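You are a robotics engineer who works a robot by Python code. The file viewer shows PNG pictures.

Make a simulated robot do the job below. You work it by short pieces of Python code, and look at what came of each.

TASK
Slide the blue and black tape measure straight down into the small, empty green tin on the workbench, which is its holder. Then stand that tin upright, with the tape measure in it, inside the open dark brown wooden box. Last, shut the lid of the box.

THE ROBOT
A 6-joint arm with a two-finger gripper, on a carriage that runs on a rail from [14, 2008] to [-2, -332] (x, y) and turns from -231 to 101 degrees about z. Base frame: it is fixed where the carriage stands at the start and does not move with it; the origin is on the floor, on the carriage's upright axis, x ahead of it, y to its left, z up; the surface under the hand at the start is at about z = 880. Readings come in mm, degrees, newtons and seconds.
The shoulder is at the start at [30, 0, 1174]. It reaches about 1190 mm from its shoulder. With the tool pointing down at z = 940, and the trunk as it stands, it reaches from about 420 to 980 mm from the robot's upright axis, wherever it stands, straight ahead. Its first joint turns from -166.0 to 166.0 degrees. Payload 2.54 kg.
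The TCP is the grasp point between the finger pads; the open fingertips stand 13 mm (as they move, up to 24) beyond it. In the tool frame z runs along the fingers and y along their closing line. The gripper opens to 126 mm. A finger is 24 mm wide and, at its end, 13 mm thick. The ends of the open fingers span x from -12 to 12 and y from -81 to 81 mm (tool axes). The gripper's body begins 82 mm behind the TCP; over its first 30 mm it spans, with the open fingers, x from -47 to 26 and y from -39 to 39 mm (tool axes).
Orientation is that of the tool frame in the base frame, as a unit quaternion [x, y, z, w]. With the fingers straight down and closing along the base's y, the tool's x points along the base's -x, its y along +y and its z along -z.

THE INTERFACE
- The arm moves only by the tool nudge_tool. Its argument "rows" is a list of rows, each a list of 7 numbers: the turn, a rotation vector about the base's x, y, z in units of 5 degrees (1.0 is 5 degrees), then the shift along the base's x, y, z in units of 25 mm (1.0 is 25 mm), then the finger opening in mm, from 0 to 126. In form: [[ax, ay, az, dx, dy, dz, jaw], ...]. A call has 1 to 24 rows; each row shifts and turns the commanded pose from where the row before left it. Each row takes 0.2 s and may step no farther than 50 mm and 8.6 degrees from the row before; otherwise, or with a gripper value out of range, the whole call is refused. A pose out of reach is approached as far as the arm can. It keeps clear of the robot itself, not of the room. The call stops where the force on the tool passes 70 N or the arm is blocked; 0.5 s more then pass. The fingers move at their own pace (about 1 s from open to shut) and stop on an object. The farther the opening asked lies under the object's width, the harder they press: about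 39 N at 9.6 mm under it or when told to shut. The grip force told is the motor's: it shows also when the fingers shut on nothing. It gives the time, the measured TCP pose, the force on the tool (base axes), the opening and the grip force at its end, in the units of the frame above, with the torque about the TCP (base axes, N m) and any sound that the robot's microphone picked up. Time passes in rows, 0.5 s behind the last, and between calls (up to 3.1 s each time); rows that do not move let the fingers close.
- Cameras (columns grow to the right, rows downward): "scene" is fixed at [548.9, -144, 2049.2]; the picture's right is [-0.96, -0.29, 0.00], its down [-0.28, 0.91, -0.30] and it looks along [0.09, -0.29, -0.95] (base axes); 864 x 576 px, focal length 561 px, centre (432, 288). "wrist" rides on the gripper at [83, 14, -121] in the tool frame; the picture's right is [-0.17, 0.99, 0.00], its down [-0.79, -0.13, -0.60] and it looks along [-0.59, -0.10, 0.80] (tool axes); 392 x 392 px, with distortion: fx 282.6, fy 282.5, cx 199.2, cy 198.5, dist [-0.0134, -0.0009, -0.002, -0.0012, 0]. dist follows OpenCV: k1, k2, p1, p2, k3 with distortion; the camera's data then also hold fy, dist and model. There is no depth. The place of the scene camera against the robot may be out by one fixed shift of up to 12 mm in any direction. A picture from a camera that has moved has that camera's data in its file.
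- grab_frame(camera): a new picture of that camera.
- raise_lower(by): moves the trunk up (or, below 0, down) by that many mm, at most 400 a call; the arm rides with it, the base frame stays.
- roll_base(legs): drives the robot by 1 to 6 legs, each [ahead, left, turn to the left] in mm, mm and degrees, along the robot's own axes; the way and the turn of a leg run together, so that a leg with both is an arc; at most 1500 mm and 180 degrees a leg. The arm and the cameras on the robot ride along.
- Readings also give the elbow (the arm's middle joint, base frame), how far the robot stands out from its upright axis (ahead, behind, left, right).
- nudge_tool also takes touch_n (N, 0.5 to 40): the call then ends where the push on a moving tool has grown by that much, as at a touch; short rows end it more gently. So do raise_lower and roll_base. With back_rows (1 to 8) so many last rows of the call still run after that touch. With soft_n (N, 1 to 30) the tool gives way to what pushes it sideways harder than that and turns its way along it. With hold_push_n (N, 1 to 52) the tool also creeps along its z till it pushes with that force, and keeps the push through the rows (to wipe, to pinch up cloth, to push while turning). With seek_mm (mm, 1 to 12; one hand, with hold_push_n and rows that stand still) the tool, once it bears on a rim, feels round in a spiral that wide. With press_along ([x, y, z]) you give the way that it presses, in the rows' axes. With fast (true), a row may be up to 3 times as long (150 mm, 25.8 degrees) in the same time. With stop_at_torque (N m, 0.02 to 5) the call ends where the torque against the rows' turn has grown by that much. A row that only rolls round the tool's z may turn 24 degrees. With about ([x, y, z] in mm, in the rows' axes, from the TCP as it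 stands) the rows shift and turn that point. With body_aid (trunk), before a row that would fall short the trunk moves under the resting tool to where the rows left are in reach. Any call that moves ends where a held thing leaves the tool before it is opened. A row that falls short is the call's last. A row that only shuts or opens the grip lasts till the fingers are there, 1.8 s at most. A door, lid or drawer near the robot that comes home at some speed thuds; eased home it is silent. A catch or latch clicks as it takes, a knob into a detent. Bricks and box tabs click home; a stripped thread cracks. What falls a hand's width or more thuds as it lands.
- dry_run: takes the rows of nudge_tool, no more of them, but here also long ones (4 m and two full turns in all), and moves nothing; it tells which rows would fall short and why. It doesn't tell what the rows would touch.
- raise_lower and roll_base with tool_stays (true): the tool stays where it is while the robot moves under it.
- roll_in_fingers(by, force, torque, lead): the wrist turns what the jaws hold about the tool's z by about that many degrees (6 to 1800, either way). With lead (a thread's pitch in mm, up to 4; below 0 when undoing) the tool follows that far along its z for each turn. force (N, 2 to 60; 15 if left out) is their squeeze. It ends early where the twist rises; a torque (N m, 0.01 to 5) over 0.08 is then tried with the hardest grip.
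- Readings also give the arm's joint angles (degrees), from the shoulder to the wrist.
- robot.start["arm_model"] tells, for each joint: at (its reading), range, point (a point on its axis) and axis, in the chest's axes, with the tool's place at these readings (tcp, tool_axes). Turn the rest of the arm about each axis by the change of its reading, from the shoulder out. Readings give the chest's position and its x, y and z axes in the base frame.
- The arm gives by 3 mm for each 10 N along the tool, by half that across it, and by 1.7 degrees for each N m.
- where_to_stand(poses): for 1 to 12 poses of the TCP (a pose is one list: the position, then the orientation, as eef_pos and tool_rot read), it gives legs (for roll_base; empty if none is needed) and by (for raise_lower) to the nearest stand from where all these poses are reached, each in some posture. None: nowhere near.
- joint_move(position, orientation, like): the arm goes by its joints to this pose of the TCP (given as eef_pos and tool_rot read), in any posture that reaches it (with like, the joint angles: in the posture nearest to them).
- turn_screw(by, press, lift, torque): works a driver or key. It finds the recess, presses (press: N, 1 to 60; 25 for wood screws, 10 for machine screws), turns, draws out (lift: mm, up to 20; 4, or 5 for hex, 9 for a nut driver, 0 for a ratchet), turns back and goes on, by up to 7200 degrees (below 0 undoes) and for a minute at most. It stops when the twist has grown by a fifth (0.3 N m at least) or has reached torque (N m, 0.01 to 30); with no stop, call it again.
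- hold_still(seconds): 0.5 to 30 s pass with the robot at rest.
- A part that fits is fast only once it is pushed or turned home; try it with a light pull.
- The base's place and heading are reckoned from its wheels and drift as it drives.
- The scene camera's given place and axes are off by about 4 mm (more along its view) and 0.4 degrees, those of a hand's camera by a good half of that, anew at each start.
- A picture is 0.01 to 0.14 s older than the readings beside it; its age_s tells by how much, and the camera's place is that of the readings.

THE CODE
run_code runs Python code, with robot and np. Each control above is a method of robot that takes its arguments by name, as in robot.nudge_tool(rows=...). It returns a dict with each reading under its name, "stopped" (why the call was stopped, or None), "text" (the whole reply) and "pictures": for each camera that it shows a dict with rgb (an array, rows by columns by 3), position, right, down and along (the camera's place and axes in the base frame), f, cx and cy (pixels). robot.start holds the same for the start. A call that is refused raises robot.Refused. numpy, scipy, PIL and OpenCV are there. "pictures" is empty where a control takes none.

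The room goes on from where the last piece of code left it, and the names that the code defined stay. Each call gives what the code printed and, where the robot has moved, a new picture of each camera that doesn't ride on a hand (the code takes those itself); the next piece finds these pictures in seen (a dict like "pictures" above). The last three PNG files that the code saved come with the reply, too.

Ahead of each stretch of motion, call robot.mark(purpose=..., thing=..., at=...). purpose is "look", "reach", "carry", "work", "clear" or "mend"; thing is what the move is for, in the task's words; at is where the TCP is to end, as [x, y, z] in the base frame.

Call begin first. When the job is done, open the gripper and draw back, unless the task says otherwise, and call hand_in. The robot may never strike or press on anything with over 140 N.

Request:
begin()

```text
The code runs in /workdir/runs/start0.
t: 0.0
eef_pos: [385.3, -418.2, 1406.3]
tool_rot: [0.0, 1.0, 0.001, 0.0]
contact_force: [-0.7, -0.5, -0.2]
torque: [0.04, 0.01, 0.02]
opening: 124.9
grasp_force: 0.0
joint angles: [49.6, 4.8, 0.0, 86.9, 0.0, 90.0, -49.6]
elbow: [54.7, -29.2, 1618.0]
trunk travel left (down, up): [-394.0, 96.0]
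robot x, y, heading: [-1.8, -5.7, -0.2]
stands out: [439.0, 238.0, 2239.0, 563.0]
chest position: [0.2, -0.3, 1173.5]
chest axes: [[1.0, 0.0, 0.0], [0.0, 1.0, 0.0], [0.0, 0.0, 1.0]]
at 0 s; pictures: scene
```

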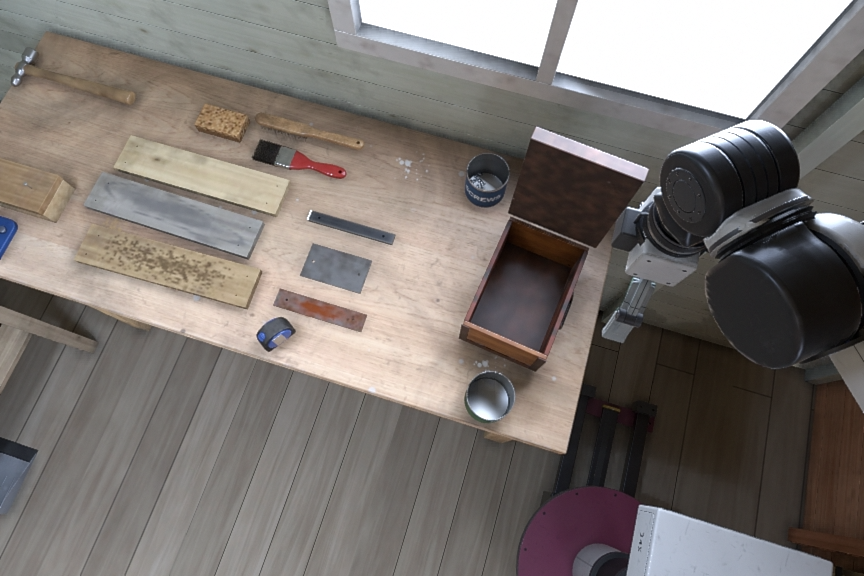

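```python
from PIL import Image
import cv2, json
s=robot.start
print({k:v for k,v in s.items() if k not in('pictures','text')})
p=s['pictures']['scene']
print({k:v for k,v in p.items() if k!='rgb'})
def crop(p,x0,y0,x1,y1,k,name):
    im=Image.fromarray(p['rgb']).crop((x0,y0,x1,y1)).resize((int((x1-x0)*k),int((y1-y0)*k)),Image.BICUBIC); im.save(name)
crop(p,430,100,680,450,4,'a.png')
crop(p,240,300,320,370,12,'b.png')
r=robot.grab_frame(camera='wrist')
print(r.keys())
w=r['pictures']['wrist']
print({k:v for k,v in w.items() if k!='rgb'})
Image.fromarray(w['rgb']).resize((784,784)).save('w.png')
```

```text
{'stopped': None, 't': 0.0, 'eef_pos': [385.3, -418.2, 1406.3], 'tool_rot': [0.0, 1.0, 0.001, 0.0], 'contact_force': [-0.7, -0.5, -0.2], 'torque': [0.04, 0.01, 0.02], 'opening': 124.9, 'grasp_force': 0.0, 'joint angles': [49.6, 4.8, 0.0, 86.9, 0.0, 90.0, -49.6], 'elbow': [54.7, -29.2, 1618.0], 'trunk travel left (down, up)': [-394.0, 96.0], 'robot x, y, heading': [-1.8, -5.7, -0.2], 'stands out': [439.0, 238.0, 2239.0, 563.0], 'chest position': [0.2, -0.3, 1173.5], 'chest axes': [[1.0, 0.0, 0.0], [0.0, 1.0, 0.0], [0.0, 0.0, 1.0]], 'arm_model': {'at': [49.63, 4.76, 0.0, 86.86, 0.0, 89.99, -49.64], 'range': [[-164.0, 164.0], [-52.0, 84.0], [0.0, 0.0], [28.0, 167.0], [-164.0, 164.0], [-115.0, 115.0], [-172.0, 172.0]], 'point': [[30.0, 0.0, -178.0], [30.0, 0.0, 0.0], [37.2, -8.5, 133.7], [54.1, -28.3, 445.7], [321.0, -342.3, 468.3], [385.8, -418.5, 468.3], [385.8, -418.5, 403.3]], 'axis': [[0.0, 0.0, -1.0], [0.0, 0.0, 0.0], [0.0, 0.0, 0.0], [0.0, 0.0, 0.0], [0.6477, -0.7619, 0.0], [0.7619, 0.6477, 0.0], [0.0002, -0.0002, -1.0]], 'slides': [False, False, False, False, False, False, False], 'tcp': [385.8, -418.6, 232.6], 'tool_axes': [[-1.0, -0.0001, -0.0002], [-0.0001, 1.0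, -0.0002], [0.0002, -0.0002, -1.0]]}}
{'position': array([ 548.9, -144. , 2049.2]), 'right': array([-0.9574, -0.2888,  0.    ]), 'down': array([-0.2754,  0.9129, -0.3013]), 'along': array([ 0.087 , -0.2885, -0.9535]), 'f': 560.7, 'cx': 432.0, 'cy': 288.0, 'age_s': 0.078}
dict_keys(['stopped', 'text', 'taken', 'pictures'])
{'position': array([ 302.8, -405.4, 1527.4]), 'right': array([ 1.649e-01,  9.863e-01, -5.000e-04]), 'down': array([ 0.7908, -0.1319,  0.5976]), 'along': array([ 0.5894, -0.099 , -0.8018]), 'f': 282.6, 'cx': 199.2, 'cy': 198.5, 'fy': 282.5, 'dist': array([-0.0134, -0.0009, -0.002 , -0.0012,  0.    ]), 'model': 'radial', 'age_s': 0.076}
at 0 s; pictures: a.png, b.png, w.png
```

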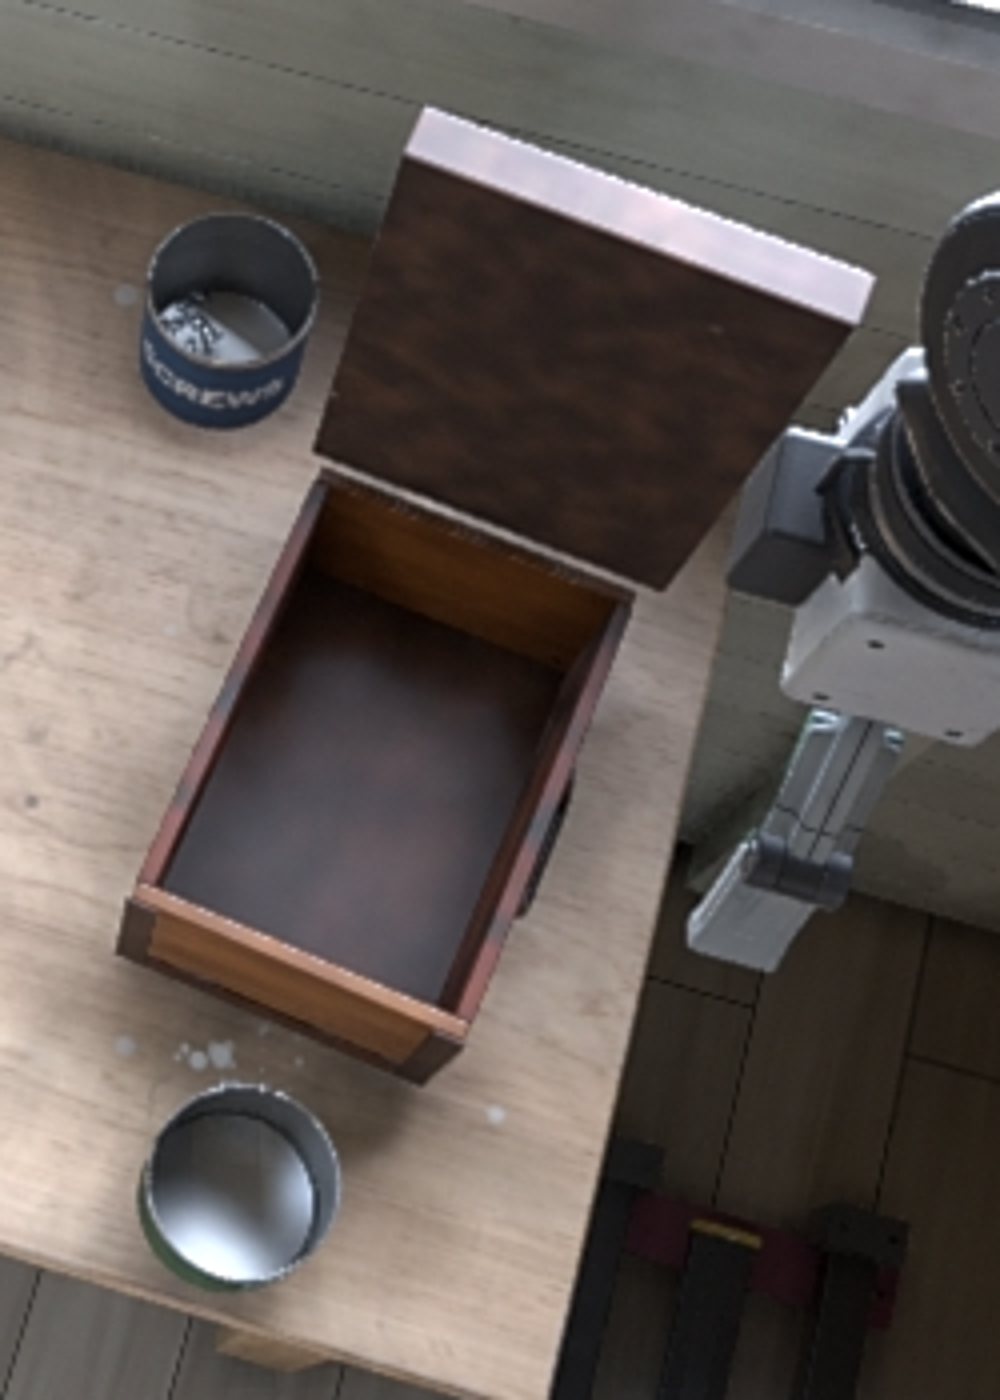

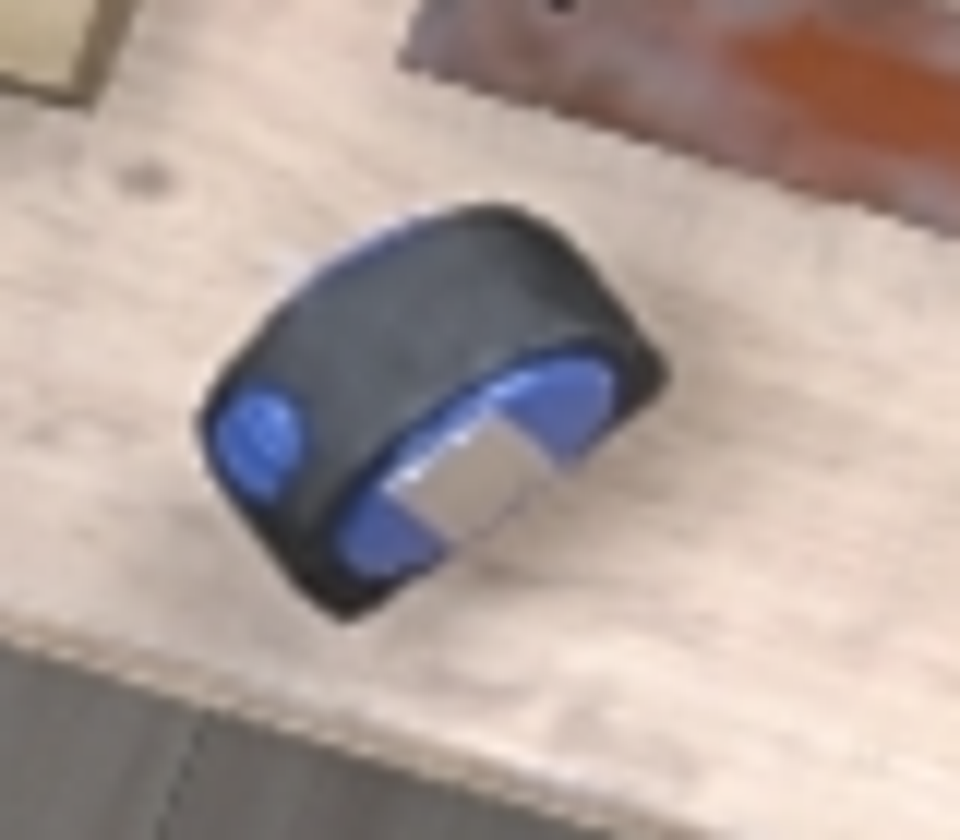

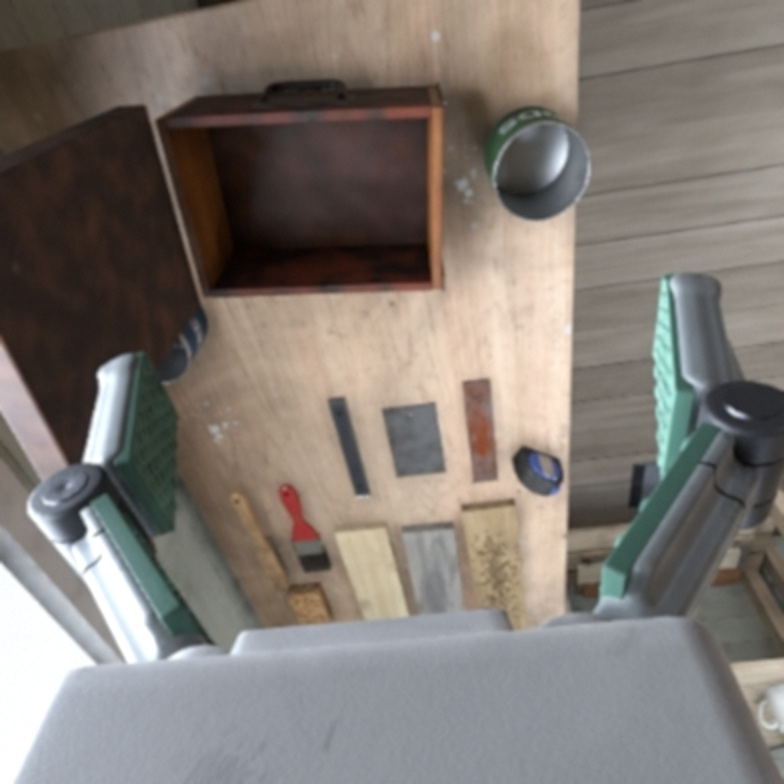

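```python
from scipy.spatial.transform import Rotation as Rot
def ray(p,u,v):
    if 'dist' in p:
        K=np.array([[p['f'],0,p['cx']],[0,p['fy'],p['cy']],[0,0,1]])
        x,y=cv2.undistortPoints(np.array([[[u,v]]],float),K,np.array(p['dist']))[0,0]
    else: x=(u-p['cx'])/p['f']; y=(v-p['cy'])/p['f']
    d=np.array(p['along'])+x*np.array(p['right'])+y*np.array(p['down'])
    return np.array(p['position'],float),d/np.linalg.norm(d)
def onz(p,u,v,z):
    o,d=ray(p,u,v); return o+d*(z-o[2])/d[2]
def tri(*obs):
    A=np.zeros((3,3));b=np.zeros(3);R=[ray(*o) for o in obs]
    for o,d in R:
        M=np.eye(3)-np.outer(d,d);A+=M;b+=M@o
    X=np.linalg.solve(A,b)
    return X.round(1),[round(float(np.linalg.norm(np.cross(X-o,d))),1) for o,d in R]
def proj(p,X):
    X=np.atleast_2d(np.array(X,float))-p['position']
    c=np.stack([X@p['right'],X@p['down'],X@p['along']],1)
    if 'dist' in p:
        K=np.array([[p['f'],0,p['cx']],[0,p['fy'],p['cy']],[0,0,1]])
        return cv2.projectPoints(c,np.zeros(3),np.zeros(3),K,np.array(p['dist']))[0][:,0]
    return np.stack([p['cx']+p['f']*c[:,0]/c[:,2],p['cy']+p['f']*c[:,1]/c[:,2]],1)
S0=p;W0=w
def A(x,y): return (S0,430+x/4-.5,100+y/4-.5)
def Wc(x,y): return (W0,x/2-.5,y/2-.5)
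for n,a,b in [('box front far top',A(137,888),Wc(443,289)),('box front near top',A(466,1035),Wc(443,107)),('box back far',A(323,472),Wc(205,295)),('box back near',A(634,595),Wc(158,120)),('tin rim c',A(243,1185),Wc(542,169)),('tin bottom c',A(230,1200),Wc(528,152)),('spot',A(495,1113),Wc(435,36)),('spot2',A(222,1053),Wc(461,185)),('lid near bottom',A(664,590),Wc(144,106)),('rust corner',(S0,362,331),Wc(491,378)),('gray corner',(S0,361,293),Wc(435,402)),('tape',(S0,276,334),Wc(539,471))]:
    print(n,*tri(a,b))
crop(W0,60,20,320,180,5,'a.png')
crop(W0,240,210,300,260,14,'b.png')
crop(W0,230,40,310,120,12,'c.png')
```

```text
box front far top [ 563.8 -408.7 1001.7] [5.6, 5.6]
box front near top [ 396.8 -386.6 1004.6] [3.6, 3.6]
box back far [ 534.8 -655.4  985.9] [3.3, 3.3]
box back near [ 366.9 -632.9  989.9] [3.6, 3.6]
tin rim c [ 475.6 -296.1  954.5] [3.7, 3.7]
tin bottom c [ 475.8 -296.9  885.5] [3.4, 3.4]
spot [ 355.3 -381.   880. ] [3.0, 3.0]
spot2 [ 500.  -370.5  878.2] [2.7, 2.7]
lid near bottom [ 353.9 -637.9  994.7] [3.3, 3.3]
rust corner [ 768.5 -357.9  880. ] [4.9, 4.9]
gray corner [ 800.1 -439.7  875.1] [3.8, 3.8]
tape [ 934.6 -297.5  904.5] [2.7, 2.7]
at 0 s; pictures: a.png, b.png, c.png
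```

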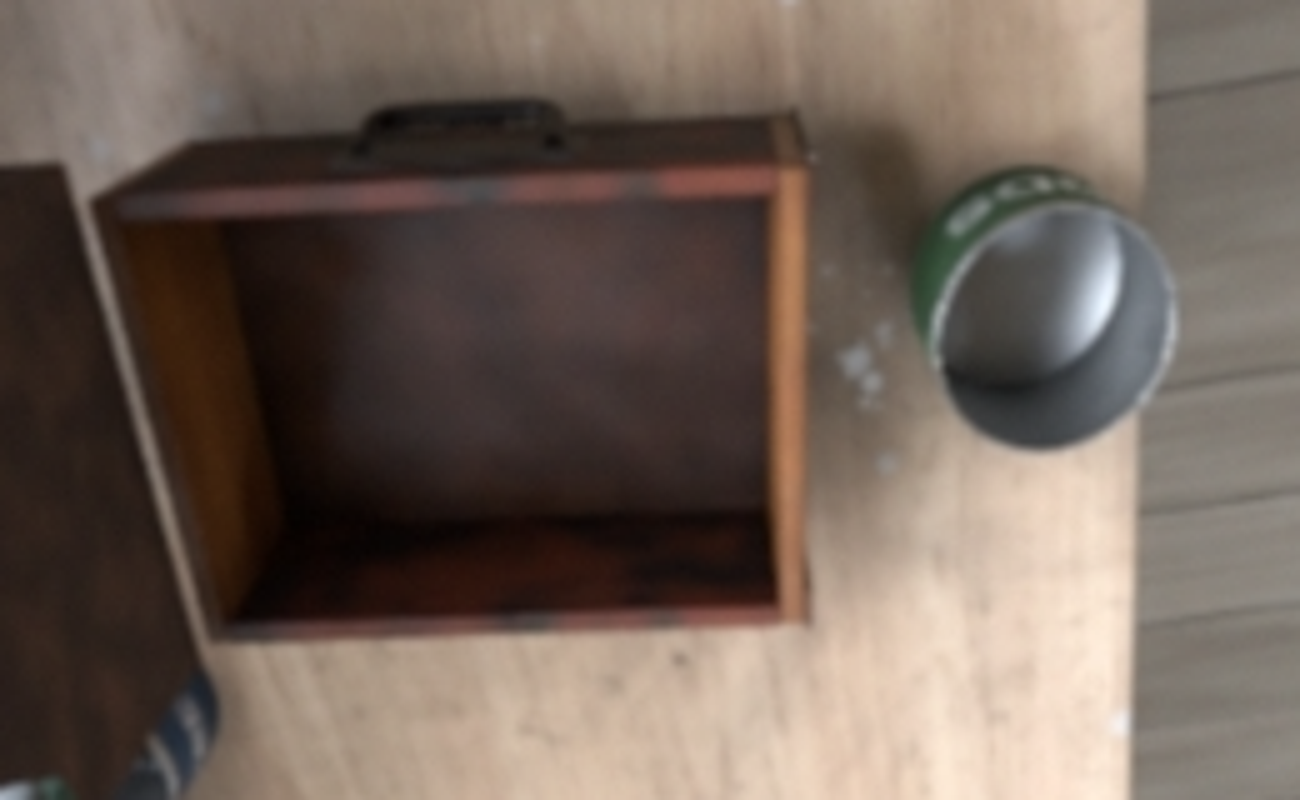

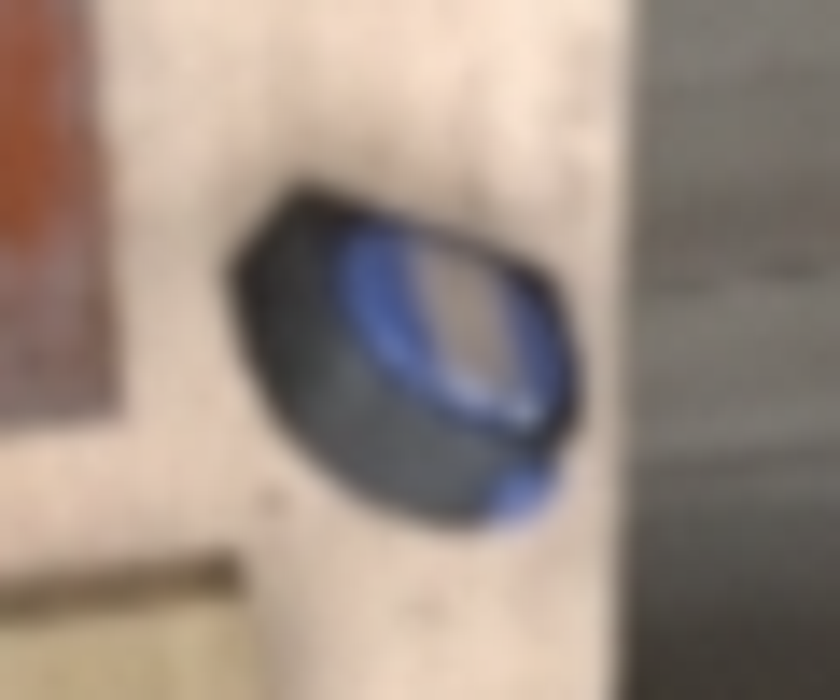

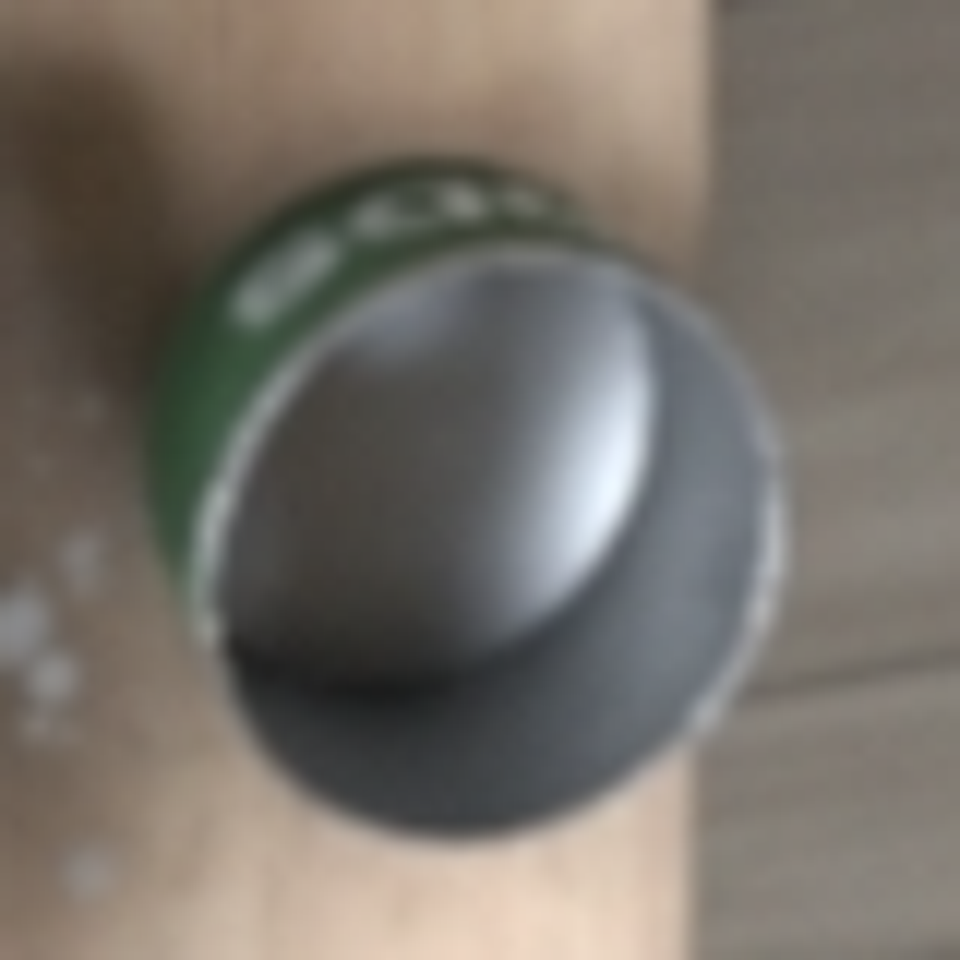

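```python
def B(x,y): return (S0,240+x/12-.5,300+y/12-.5)
for z in (880,890,900,915):
    a=onz(*B(345,622),z);b=onz(*B(668,378),z);print(z,a.round(),b.round(),np.linalg.norm(a-b),np.degrees(np.arctan2(*(a-b)[1::-1])))
for z in (935,945,955):
    a=onz(*B(310,290),z);b=onz(*B(410,425),z);print('top',z,a.round(),b.round(),np.linalg.norm(a-b),(a+b)/2)
def Wb(x,y): return (W0,240+x/14-.5,210+y/14-.5)
print('button',tri(B(258,440),Wb(520,495)))
print('clip top',tri(B(440,450),Wb(495,410)))
print('corner',tri(B(668,378),Wb(305,182)))
for pt in [(146,1185),(340,1185),(243,1085),(243,1285)]: print(onz(*A(*pt),955))
for pt in [(0,278),(566,455),(608,262),(40,32),(520,160)]: print('bench',onz(S0,*pt,880).round())
# lid
c=[onz(*A(*pt),995) for pt in [(137,888),(466,1035),(323,472),(634,595)]]
print(np.round(c))
u=(c[0]-c[2]+c[1]-c[3]);u/=np.linalg.norm(u);v=np.array([u[1],-u[0],0]);print(u,v)
def onplane(p,uu,vv,P,n):
    o,d=ray(p,uu,vv);return o+d*((P-o)@n)/(d@n)
f=onz(*A(315,450),1000);n=onz(*A(664,590),1000);print(f,n,np.linalg.norm(f-n))
for pt in [(405,152),(428,108)]: print(onplane(*A(*pt),f,v))
for pt in [(855,325),(875,278)]: print(onplane(*A(*pt),n,v))
def Rdown(yaw): return Rot.from_euler('z',yaw,degrees=True)*Rot.from_quat([0,1,0,0])
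for yaw in (54,-126):
    print(robot.where_to_stand(poses=[[935,-297,925]+list(Rdown(yaw).as_quat()),[935,-297,1050]+list(Rdown(yaw).as_quat())])['text'])
```

```text
880 [ 946. -264.  880.] [ 907. -321.  880.] 69.32639313843598 56.14290794529166
890 [ 943. -263.  890.] [ 904. -320.  890.] 68.73345443557545 56.14290794529178
900 [ 939. -262.  900.] [ 901. -318.  900.] 68.14051573271513 56.14290794529166
915 [ 934. -260.  915.] [ 897. -316.  915.] 67.25110767842475 56.14290794529161
top 935 [ 954. -310.  935.] [ 929. -293.  935.] 30.221997118409874 [ 941.98950048 -301.12874129  935.        ]
top 945 [ 951. -308.  945.] [ 926. -291.  945.] 29.950753202430615 [ 938.46150281 -299.71850308  945.        ]
top 955 [ 947. -307.  955.] [ 923. -290.  955.] 29.679509286451292 [ 934.93350513 -298.30826487  955.        ]
button (array([ 952.9, -280.5,  931.5]), [3.0, 3.0])
clip top (array([ 920.8, -286.9,  936.7]), [3.2, 3.2])
corner (array([ 905.8, -317.1,  877.5]), [5.0, 5.0])
[ 522.95789521 -285.26996064  955.        ]
[ 433.36409677 -312.29595708  955.        ]
[ 490.67212105 -345.49516303  955.        ]
[ 465.97787631 -253.29541307  955.        ]
bench [1572. -245.  880.]
bench [ 298. -240.  880.]
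bench [ 299. -669.  880.]
bench [1813. -865.  880.]
bench [ 548. -861.  880.]
[[ 567. -416.  995.]
 [ 398. -392.  995.]
 [ 535. -655.  995.]
 [ 368. -634.  995.]]
[0.12582477 0.99205248 0.        ] [ 0.99205248 -0.12582477  0.        ]
[ 542.15357269 -663.06217645 1000.        ] [ 355.1156438  -639.01397835 1000.        ] 188.57757734354294
[ 542.05497504 -663.83955946 1272.97339268]
[ 537.83286633 -697.12834247 1257.14850247]
[ 353.90612564 -648.55030014 1258.87131579]
[ 351.48333496 -667.65254467 1264.51146007]
legs: None
by: None
legs: None
by: None
at 0 s; pictures: scene
```

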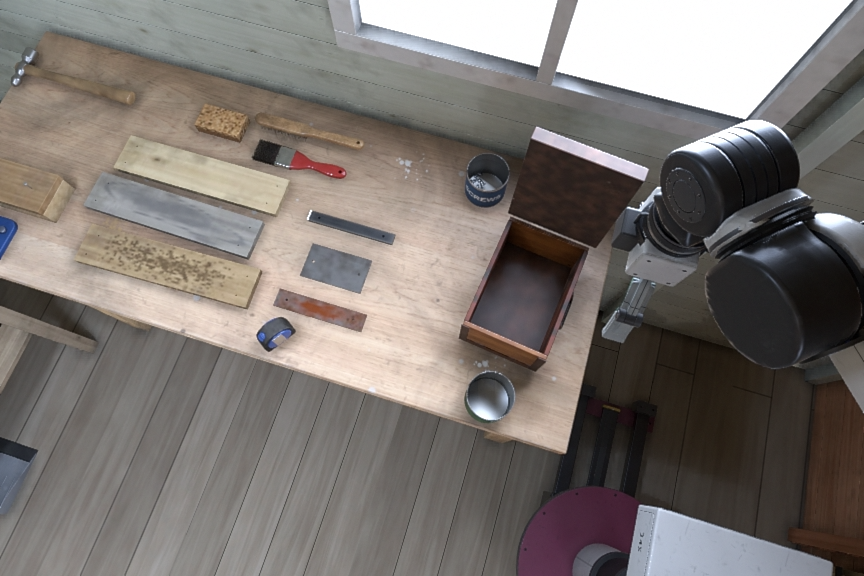

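```python
cur_p=np.array(s['eef_pos']);cur_R=Rot.from_quat(s['tool_rot'])
def longrow(p0,R0,p1,R1,jaw):
    return list((R1*R0.inv()).as_rotvec(degrees=True)/5)+list((np.array(p1)-p0)/25)+[jaw]
def dry(ws):
    rows=[];p0,R0=cur_p,cur_R
    for p1,R1 in ws:
        rows.append([float(x) for x in longrow(p0,R0,p1,R1,80)]);p0,R0=np.array(p1,float),R1
    return robot.dry_run(rows=rows)['text']
print(dry([([850,-297,1050],Rdown(56)),([935,-297,1000],Rdown(56)),([935,-297,925],Rdown(56))]))
for P in ([935,-297,925],[935,-297,1000],[935,-297,1050],[900,-297,925],[476,-296,930],[465,-520,940]):
  for yaw in (56,0):
    print(P,yaw,robot.where_to_stand(poses=[P+[float(x) for x in Rdown(yaw).as_quat()]])['text'].replace('\n',' '))
```

```text
every row is in reach
[935, -297, 925] 56 legs: [[-1.6, -229.6, 0.0]] by: 0.0
[935, -297, 925] 0 legs: [[-1.6, -229.6, 0.0]] by: 0.0
[935, -297, 1000] 56 legs: [[-1.6, -229.6, 0.0]] by: 0.0
[935, -297, 1000] 0 legs: [[-1.6, -229.6, 0.0]] by: 0.0
[935, -297, 1050] 56 legs: None by: None
[935, -297, 1050] 0 legs: None by: None
[900, -297, 925] 56 legs: [[-1.0, -150.0, 0.0]] by: 0.0
[900, -297, 925] 0 legs: [[-1.0, -150.0, 0.0]] by: 0.0
[476, -296, 930] 56 legs: [] by: 0.0
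[476, -296, 930] 0 legs: [] by: 0.0
[465, -520, 940] 56 legs: [] by: 0.0
[465, -520, 940] 0 legs: [] by: 0.0
at 0 s; pictures: scene
```

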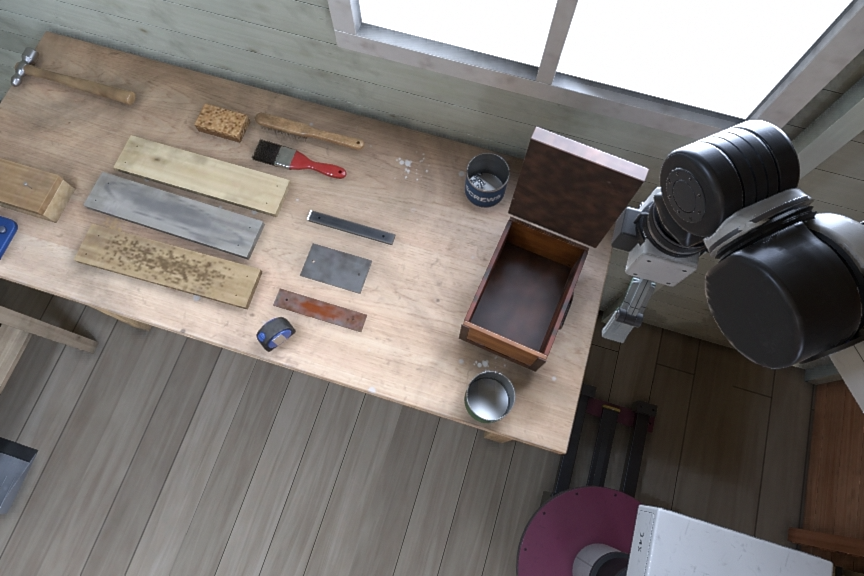

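```python
for P in ([940,-302],[946,-305],[955,-310]):
    print(P,dry([([850,-297,1050],Rdown(56)),(P+[990],Rdown(56)),(P+[925],Rdown(56))]))
print(robot.where_to_stand(poses=[P+[float(x) for x in Rdown(56).as_quat()] for P in ([941,-302,925],[941,-302,985],[476,-296,930],[465,-520,940])])['text'])
```

```text
[940, -302] would fall short: row 3 (row 3: joint 2 at its end (1 is at the shoulder); short by 33.0 mm and 0.0 degrees; the last pose is in reach with the trunk moved by -50.0 mm; with body_aid the robot looks for a place from which the rows are in reach)
[946, -305] would fall short: row 2, 3 (row 2: joint 2 at its end (1 is at the shoulder); short by 9.0 mm and 0.0 degrees; no clear posture reaches the last pose from here; it does with the tool turned by [-17.0, -25.0, 0.0] degrees about the base axes; with body_aid the robot looks for a place from which the rows are in reach)
[955, -310] would fall short: row 2, 3 (row 2: joint 2 at its end (1 is at the shoulder); short by 21.0 mm and 0.0 degrees; no clear posture reaches the last pose from here; it does with the tool turned by [-17.0, -25.0, 0.0] degrees about the base axes; with body_aid the robot looks for a place from which the rows are in reach)
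legs: None
by: None
at 0 s; pictures: scene
```

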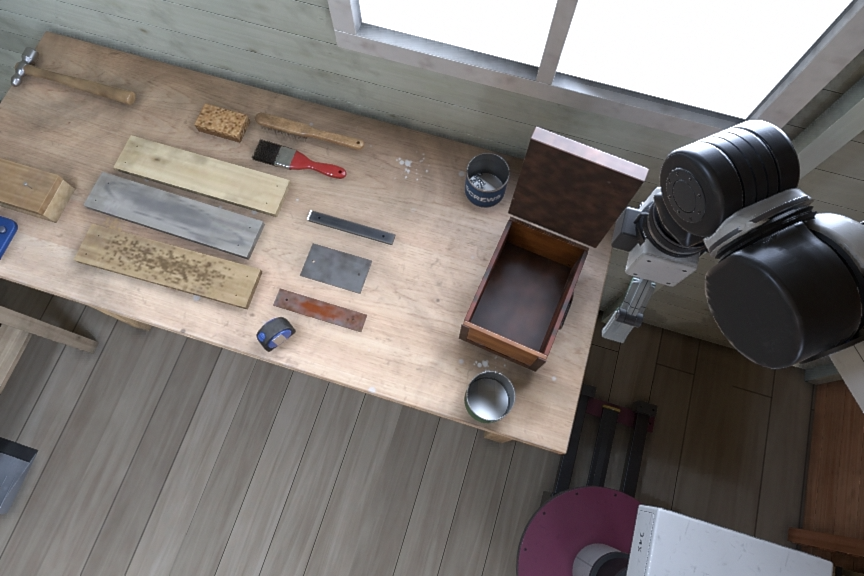

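```python
def upd(r,pr=True):
    global cur_p,cur_R,last
    last=r;cur_p=np.array(r['eef_pos']);cur_R=Rot.from_quat(r['tool_rot'])
    if pr: print(r['text'])
    return r
robot.mark(purpose='reach',thing='blue and black tape measure',at=[940,-302,928])
r=upd(robot.roll_base(legs=[[-1.6,-240,0]],tool_stays=True))
W1=robot.grab_frame(camera='wrist')['pictures']['wrist']
Image.fromarray(W1['rgb']).resize((784,784),Image.BICUBIC).save('w.png')
print(dry([([900,-330,1060],Rdown(56)),([941,-302,1000],Rdown(56)),([946,-302,920],Rdown(56))]))
```

```text
t: 1.9
eef_pos: [386.6, -419.2, 1406.7]
tool_rot: [0.0, 1.0, 0.001, 0.0]
contact_force: [0.5, -0.2, 0.6]
torque: [-0.01, 0.03, 0.02]
opening: 124.9
grasp_force: 0.1
joint angles: [45.7, -0.3, 0.0, 87.1, 0.0, 90.0, -45.7]
elbow: [28.2, -51.6, 1622.5]
trunk travel left (down, up): [-394.0, 96.0]
robot x, y, heading: [-1.7, -49.1, 0.0]
stands out: [440.0, 237.0, 2293.0, 509.0]
chest position: [-0.1, -55.0, 1172.4]
chest axes: [[1.0, 0.0, 0.0], [0.0, 1.0, 0.0002], [0.0, -0.0002, 1.0]]
cut short: leg 1
every row is in reach
at 2 s; pictures: scene, w.png
```

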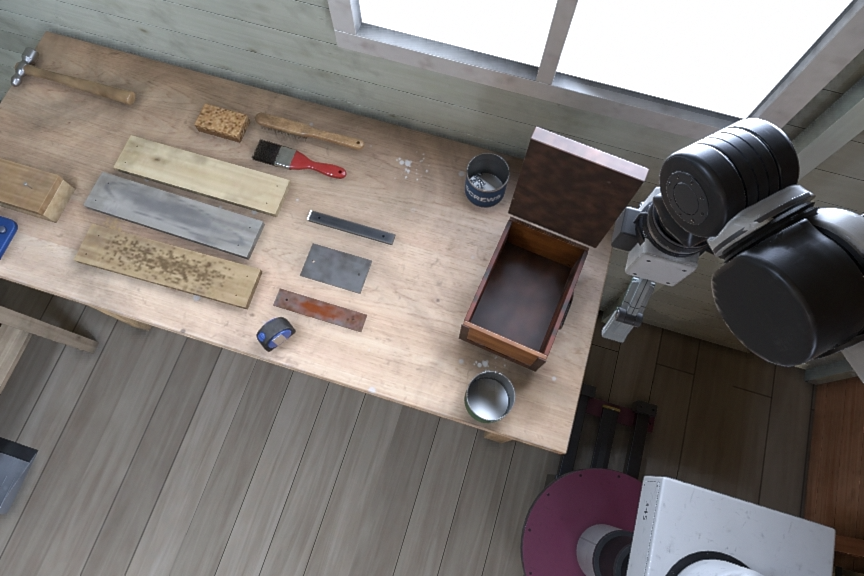

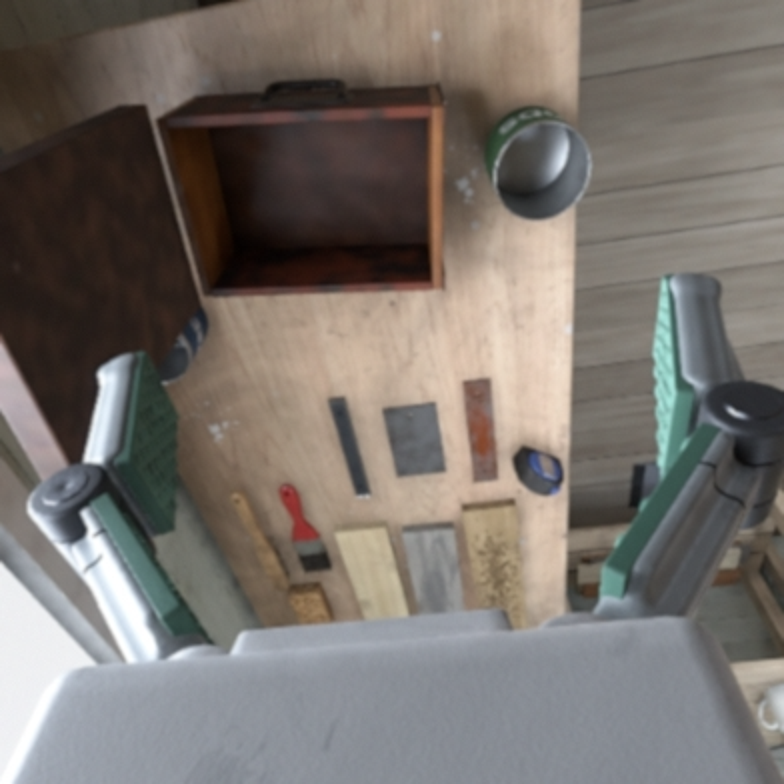

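```python
print(r['stopped'])
from scipy.interpolate import PchipInterpolator
def plan(ws,jaw0,jaw1=None,step=42,astep=7.5,n=None,p0=None,R0=None,ease=True):
    """smooth path through waypoints [(p,R)]"""
    if jaw1 is None: jaw1=jaw0
    p0=cur_p if p0 is None else p0; R0=cur_R if R0 is None else R0
    P=np.array([p0]+[w[0] for w in ws],float)
    V=np.array([[0,0,0]]+[(w[1]*R0.inv()).as_rotvec(degrees=True) for w in ws],float)
    d=np.maximum(np.linalg.norm(np.diff(P,axis=0),axis=1)/step,np.linalg.norm(np.diff(V,axis=0),axis=1)/astep)+1e-6
    t=np.r_[0,np.cumsum(d)];fp=PchipInterpolator(t,P);fv=PchipInterpolator(t,V)
    N=n or max(1,int(np.ceil(t[-1])))
    while True:
        wgt=np.ones(N)
        if ease and N>=3: wgt[0]=wgt[-1]=.5
        if ease and N>=7: wgt[0]=wgt[-1]=.35;wgt[1]=wgt[-2]=.7
        tt=np.r_[0,np.cumsum(wgt)]/wgt.sum()*t[-1]
        ps=fp(tt);Rs=Rot.from_rotvec(fv(tt),degrees=True)
        dp=np.diff(ps,axis=0);dv=(Rs[1:]*Rs[:-1].inv()).as_rotvec(degrees=True)
        if np.linalg.norm(dp,axis=1).max()<=min(step*1.1,49.5) and np.linalg.norm(dv,axis=1).max()<=min(astep*1.1,8.5): break
        N+=1
    return [[float(x) for x in np.r_[dv[i]/5,dp[i]/25,jaw0+(jaw1-jaw0)*(i+1)/N]] for i in range(N)]
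def go(ws,jaw0,jaw1=None,kw={},pr=True,**k):
    rows=plan(ws,jaw0,jaw1,**k);assert len(rows)<=24,len(rows)
    return upd(robot.nudge_tool(rows=rows,**kw),pr)
def wpic(name='w.png',k=2.5):
    W=robot.grab_frame(camera='wrist')['pictures']['wrist']
    Image.fromarray(W['rgb']).resize((int(392*k),)*2,Image.BICUBIC).save(name);return W
robot.mark(purpose='reach',thing='blue and black tape measure',at=[940,-302,928])
go([([935,-301,1010],Rdown(56))],125,76)
W2=wpic()
```

```text
None
t: 6.1
eef_pos: [933.8, -302.5, 1008.4]
tool_rot: [-0.469, 0.883, -0.002, -0.001]
contact_force: [0.1, -0.4, 0.6]
torque: [-0.01, 0.01, 0.02]
opening: 73.9
grasp_force: 0.0
joint angles: [15.3, 73.2, 0.0, 98.1, -0.2, 90.1, -71.2]
elbow: [440.2, -166.1, 1303.8]
joints allow a turn about the tool's z of: [240.0, -100.0]
trunk travel left (down, up): [-394.0, 96.0]
robot x, y, heading: [-1.7, -49.2, 0.0]
stands out: [986.0, 238.0, 2293.0, 508.0]
chest position: [-0.1, -54.9, 1172.4]
chest axes: [[1.0, 0.0, 0.0], [0.0, 1.0, 0.0], [0.0, 0.0, 1.0]]
at 6 s; pictures: scene, w.png
```

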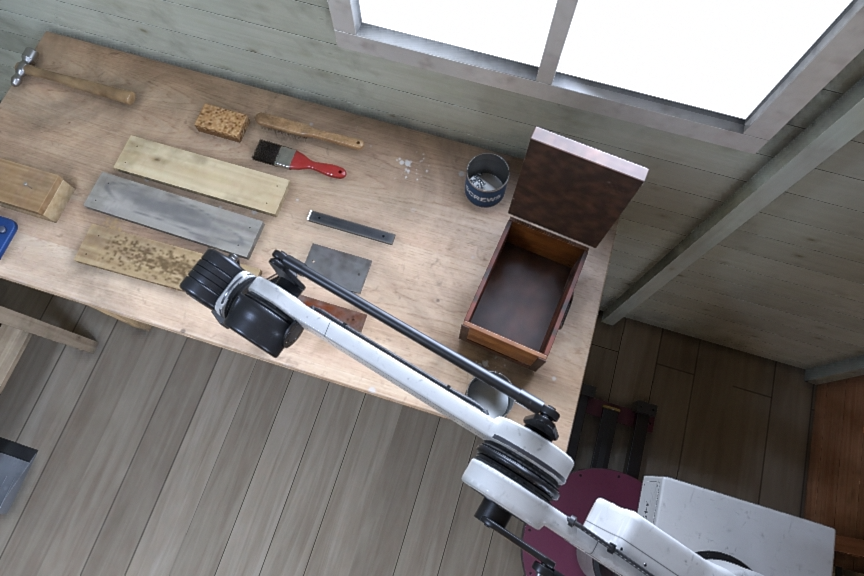

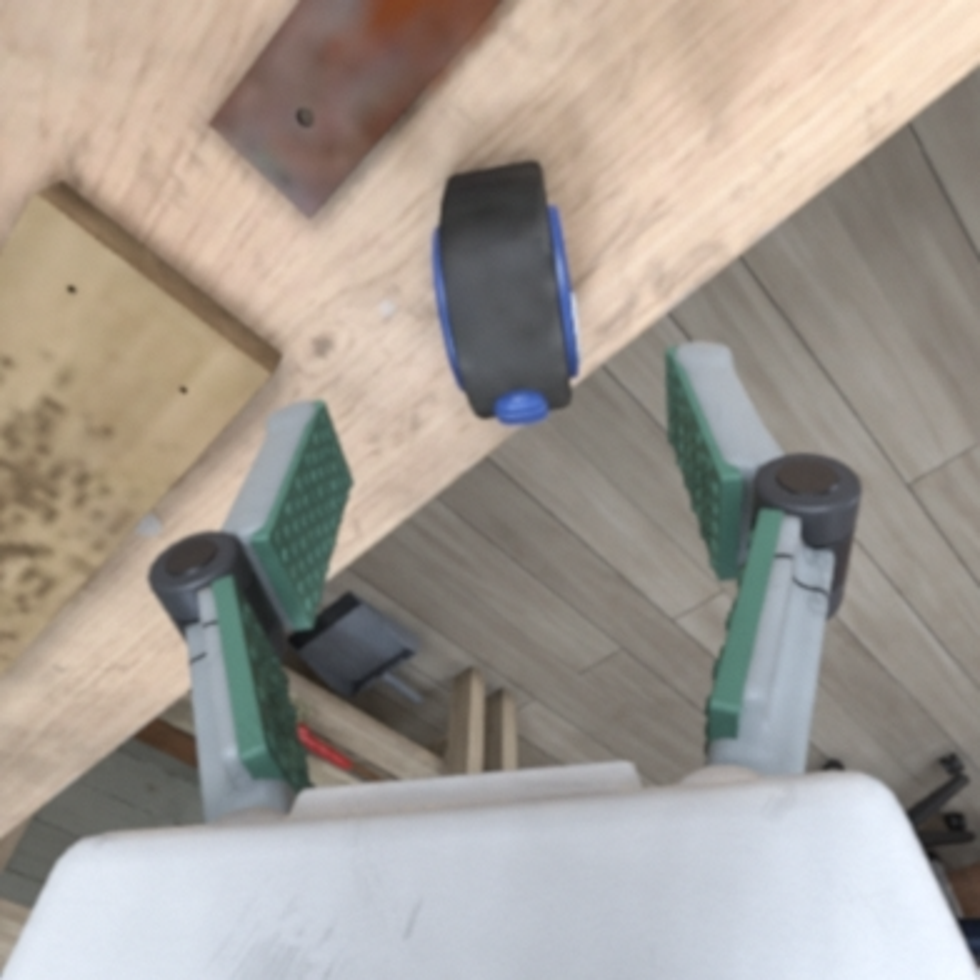

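```python
S1=seen['scene']
def w(W,x,y,k=2.5): return (W,x/k-.5,y/k-.5)
print('button',tri(w(W2,521,407),Wb(520,495)),tri(w(W2,521,407),B(258,440)))
print('spot',tri(w(W2,322,346),B(145,178)),onz(*w(W2,322,346),880),onz(*B(145,178),880),onz(*Wb(270,502),880),tri(w(W2,322,346),Wb(270,502)))
print('rust corner',tri(w(W2,311,217),Wb(122,413)))
a=onz(*w(W2,447,176),881);b=onz(*w(W2,541,161),881);print(a,b,np.linalg.norm(a-b))
ex=np.array([np.cos(np.radians(56)),np.sin(np.radians(56)),0]);ey=np.array([-ex[1],ex[0],0])
def loc(X): d=X-cur_p;return np.round([d@ex,d@ey,X[2]],1)
print(loc(a),loc(b))
for z in (930,940,948):
    print(z,[loc(onz(*w(W2,*q),z)) for q in [(445,290),(556,275),(473,415),(570,403),(521,407)]])
crop(W2,160,50,250,180,8,'a.png')
```

```text
button (array([ 946.3, -278.7,  935.8]), [0.3, 0.3]) (array([ 946.6, -281.5,  944.1]), [3.0, 3.0])
spot (array([1007. , -327.1,  880.6]), [3.4, 3.4]) [1003.71865397 -326.12217895  880.        ] [1010.62140699 -328.50338688  880.        ] [ 999.3552145  -324.71600647  880.        ] (array([1007.9, -324.3,  872. ]), [0.6, 0.6])
rust corner (array([ 971. , -357.3,  873.7]), [0.8, 0.8])
[ 925.37454691 -335.35972422  881.        ] [ 899.86465625 -317.44945661  881.        ] 31.16941140594118
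[-32.  -11.4 881. ] [-31.4  19.8 881. ]
930 [array([-11.6, -13.4, 930. ]), array([-10.7,  19. , 930. ]), array([ 30.6, -13.2, 930. ]), array([ 31.5,  18.4, 930. ]), array([ 30.3,   2.7, 930. ])]
940 [array([-15.1, -12. , 940. ]), array([-14.2,  18.7, 940. ]), array([ 25. , -11.8, 940. ]), array([ 25.8,  18.2, 940. ]), array([ 24.7,   3.2, 940. ])]
948 [array([-17.9, -10.9, 948. ]), array([-17.1,  18.5, 948. ]), array([ 20.5, -10.7, 948. ]), array([ 21.3,  18.1, 948. ]), array([ 20.2,   3.7, 948. ])]
at 6 s; pictures: a.png
```

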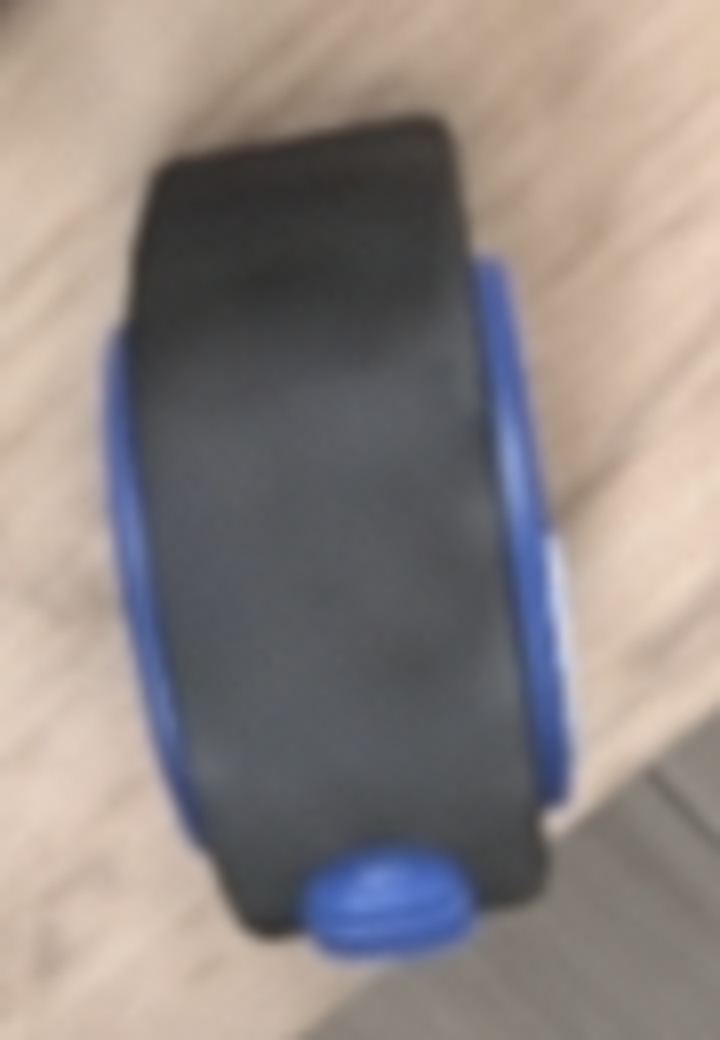

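```python
def totool(W,x,y,xt=12):
    o,d=ray(*w(W,x,y));o=cur_R.inv().apply(o-cur_p);d=cur_R.inv().apply(d);return (o+d*(xt-o[0])/d[0]).round(1)
for n,q in [('tip in',(668,349)),('tip out',(727,347)),('pad top',(727,472)),('kn c',(808,478)),('kn out',(859,482)),('kn low',(808,455)),('kn up',(808,515)),('link out',(835,555)),('link out2',(808,765)),('link in',(758,512)),('link in2',(712,710)),('L tip in',(324,402)),('L kn c',(193,553)),('L kn out',(151,572))]:
    print(n,totool(W2,*q))
from scipy.optimize import least_squares
def Wt(x,y): return (W0,230+x/12-.5,40+y/12-.5)
rim0=[Wt(*q) for q in [(205,590),(222,495),(290,370),(400,283),(520,250),(640,280),(730,365),(772,480),(768,590),(708,712),(590,805),(460,838),(330,800),(240,705)]]
rimS=[A(*q) for q in [(147,1185),(165,1125),(205,1092),(250,1086),(300,1108),(330,1145),(338,1185),(322,1238),(280,1275),(235,1284),(185,1265),(155,1225)]]
def circ(obs,z):
    P=np.array([onz(*o,z)[:2] for o in obs])
    f=least_squares(lambda c:np.linalg.norm(P-c[:2],axis=1)-c[2],np.r_[P.mean(0),45]);return f.x.round(1),np.abs(f.fun).max().round(1)
for z in (945,955,965): print(z,circ(rim0,z),circ(rimS,z))
bot0=[Wt(*q) for q in [(145,430),(170,330),(240,235),(330,175),(430,155),(520,172)]]
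print(circ(bot0,878))
```

```text
tip in [12.  39.5 18.4]
tip out [12.  51.2 15.2]
pad top [ 12.   40.  -28.2]
kn c [ 12.   51.3 -32.6]
kn out [ 12.   58.  -35.3]
kn low [ 12.   53.4 -26.6]
kn up [ 12.   48.3 -41.3]
link out [ 12.   48.9 -50.2]
link out2 [ 12.   34.9 -80.6]
link in [ 12.   41.7 -39.1]
link in2 [ 12.   26.9 -72.6]
L tip in [ 12.  -37.4  18.1]
L kn c [ 12.  -50.9 -30.7]
L kn out [ 12.  -57.1 -34.4]
945 (array([ 480. , -291.8,   46.6]), np.float64(1.1)) (array([ 478.3, -300.8,   47.2]), np.float64(1.1))
955 (array([ 476.9, -293.7,   45.8]), np.float64(1.1)) (array([ 478.9, -299.4,   46.7]), np.float64(1.1))
965 (array([ 473.9, -295.7,   45. ]), np.float64(1.1)) (array([ 479.6, -297.9,   46.3]), np.float64(1.1))
(array([ 475.4, -295.2,   45.7]), np.float64(0.3))
at 6 s; pictures: none, as the robot has not moved
```

```python
G=cur_p+2*ex+4*ey;G[2]=936
print(G)
robot.mark(purpose='reach',thing='blue and black tape measure',at=[float(x) for x in G])
rows=plan([(G,Rdown(56))],74,60,step=30)+[[0,0,0,0,0,0,30]]
upd(robot.nudge_tool(rows=rows))
W3=wpic()
```

```text
[ 931.60223552 -298.60515324  936.        ]
t: 7.9
eef_pos: [931.5, -298.7, 937.9]
tool_rot: [-0.469, 0.883, -0.001, 0.0]
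contact_force: [-0.3, 0.3, -0.7]
torque: [0.06, -0.01, -0.02]
opening: 31.6
grasp_force: 9.8
joint angles: [15.1, 76.3, 0.0, 105.1, -0.1, 90.0, -71.1]
elbow: [451.1, -165.7, 1280.4]
joints allow a turn about the tool's z of: [240.0, -100.0]
trunk travel left (down, up): [-394.0, 96.0]
robot x, y, heading: [-1.7, -49.2, 0.0]
stands out: [977.0, 238.0, 2293.0, 508.0]
chest position: [-0.1, -54.9, 1172.4]
chest axes: [[1.0, 0.0, 0.0], [0.0, 1.0, 0.0], [0.0, 0.0, 1.0]]
at 8 s; pictures: scene, w.png
```

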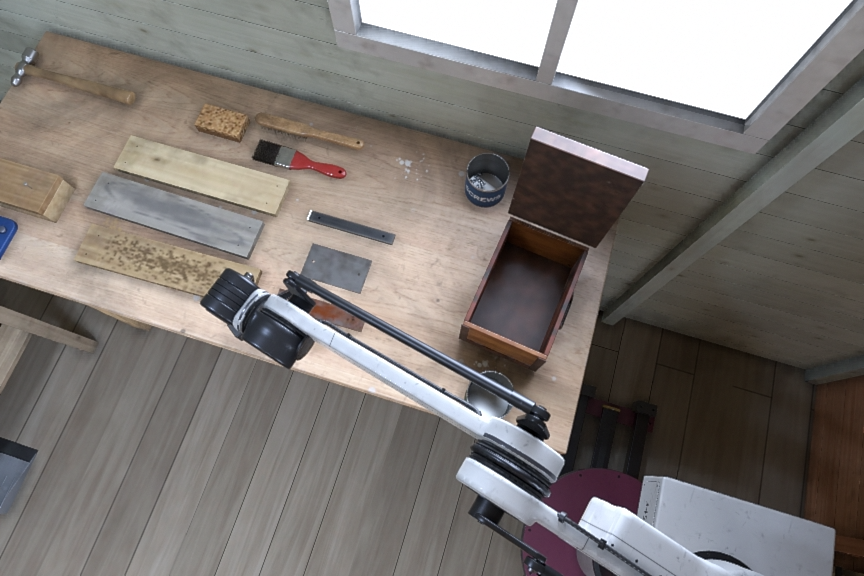

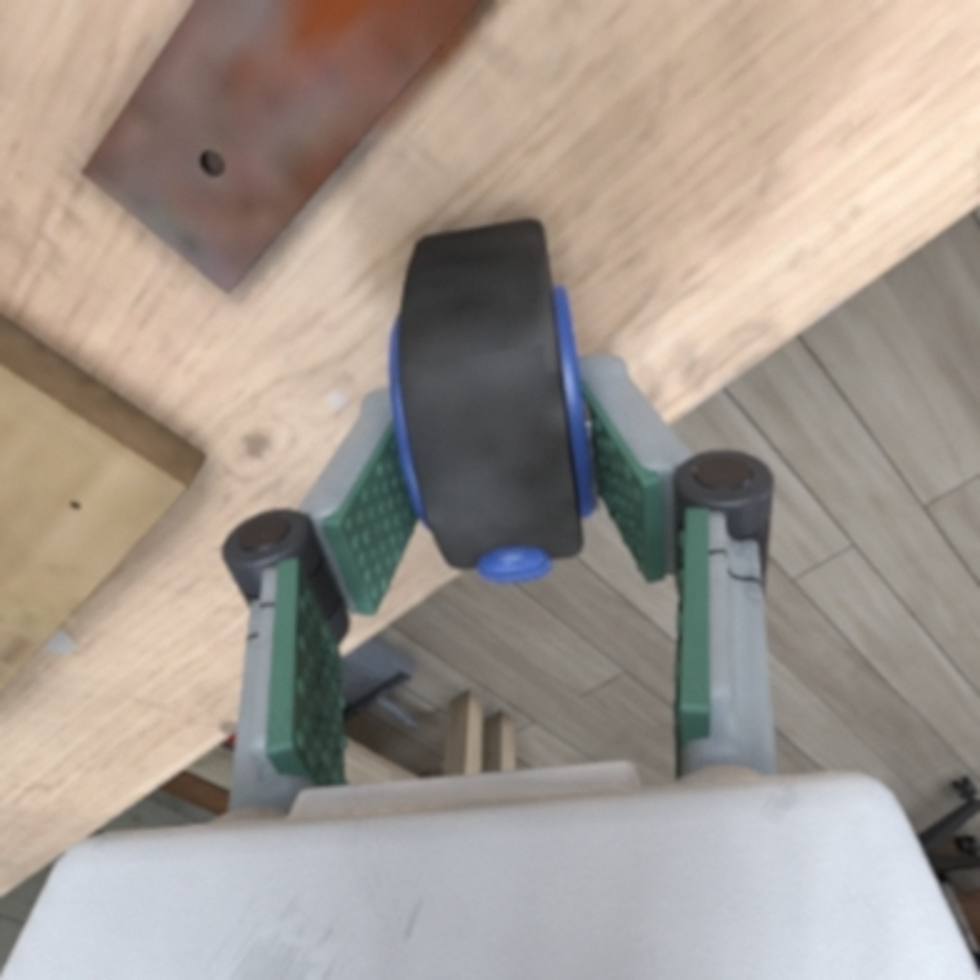

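```python
for n,q in [('tip in',(578,360)),('tip out',(622,359)),('pad top',(645,478)),('kn c',(722,472)),('kn out',(773,480)),('L pad top',(343,510)),('L tip out',(365,397)),('L kn c',(266,535)),('L kn out',(224,550))]:
    print(n,totool(W3,*q))
for n,a,b in [('hole',(305,117),(211,161)),('corner',(311,217),(231,292)),('corner2',(211,124),(82,171)),('knot',(322,346),(256,443)),('spot',(386,310),(337,400)),('button',(521,407),(514,564)),('rearL',(447,176),(416,240)),('rearR',(541,161),(542,219))]:
    X,e=tri(w(W2,*a),w(W3,*b));print(n,X,e,loc(X))
```

```text
tip in [12.  20.3 23.2]
tip out [12.  29.7 20.5]
pad top [ 12.   27.3 -23.9]
kn c [ 12.   39.7 -25.1]
kn out [ 12.   46.7 -29.1]
L pad top [ 12.  -25.5 -21.2]
L tip out [ 12.  -28.   21.1]
L kn c [ 12.  -38.6 -25.5]
L kn out [ 12.  -45.5 -28.2]
hole [ 943.4 -378.6  886.6] [0.7, 0.7] [-59.6 -54.5 886.6]
corner [ 967.5 -358.7  883.1] [0.4, 0.4] [-29.6 -63.4 883.1]
corner2 [ 965.1 -397.2  889. ] [0.8, 0.8] [-62.9 -82.9 889. ]
knot [1005.7 -326.4  876.3] [0.8, 0.8] [ 18.5 -77.  876.3]
spot [ 978.3 -318.   872.5] [0.6, 0.6] [ 10.2 -49.6 872.5]
button [ 944.9 -279.5  939.2] [0.4, 0.4] [ 2.340e+01 -4.000e-01  9.392e+02]
rearL [ 927.1 -334.1  871.8] [0.3, 0.3] [-31.8 -16.1 871.8]
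rearR [ 900.6 -315.1  869.5] [0.5, 0.5] [-30.9  16.4 869.5]
at 8 s; pictures: none, as the robot has not moved
```

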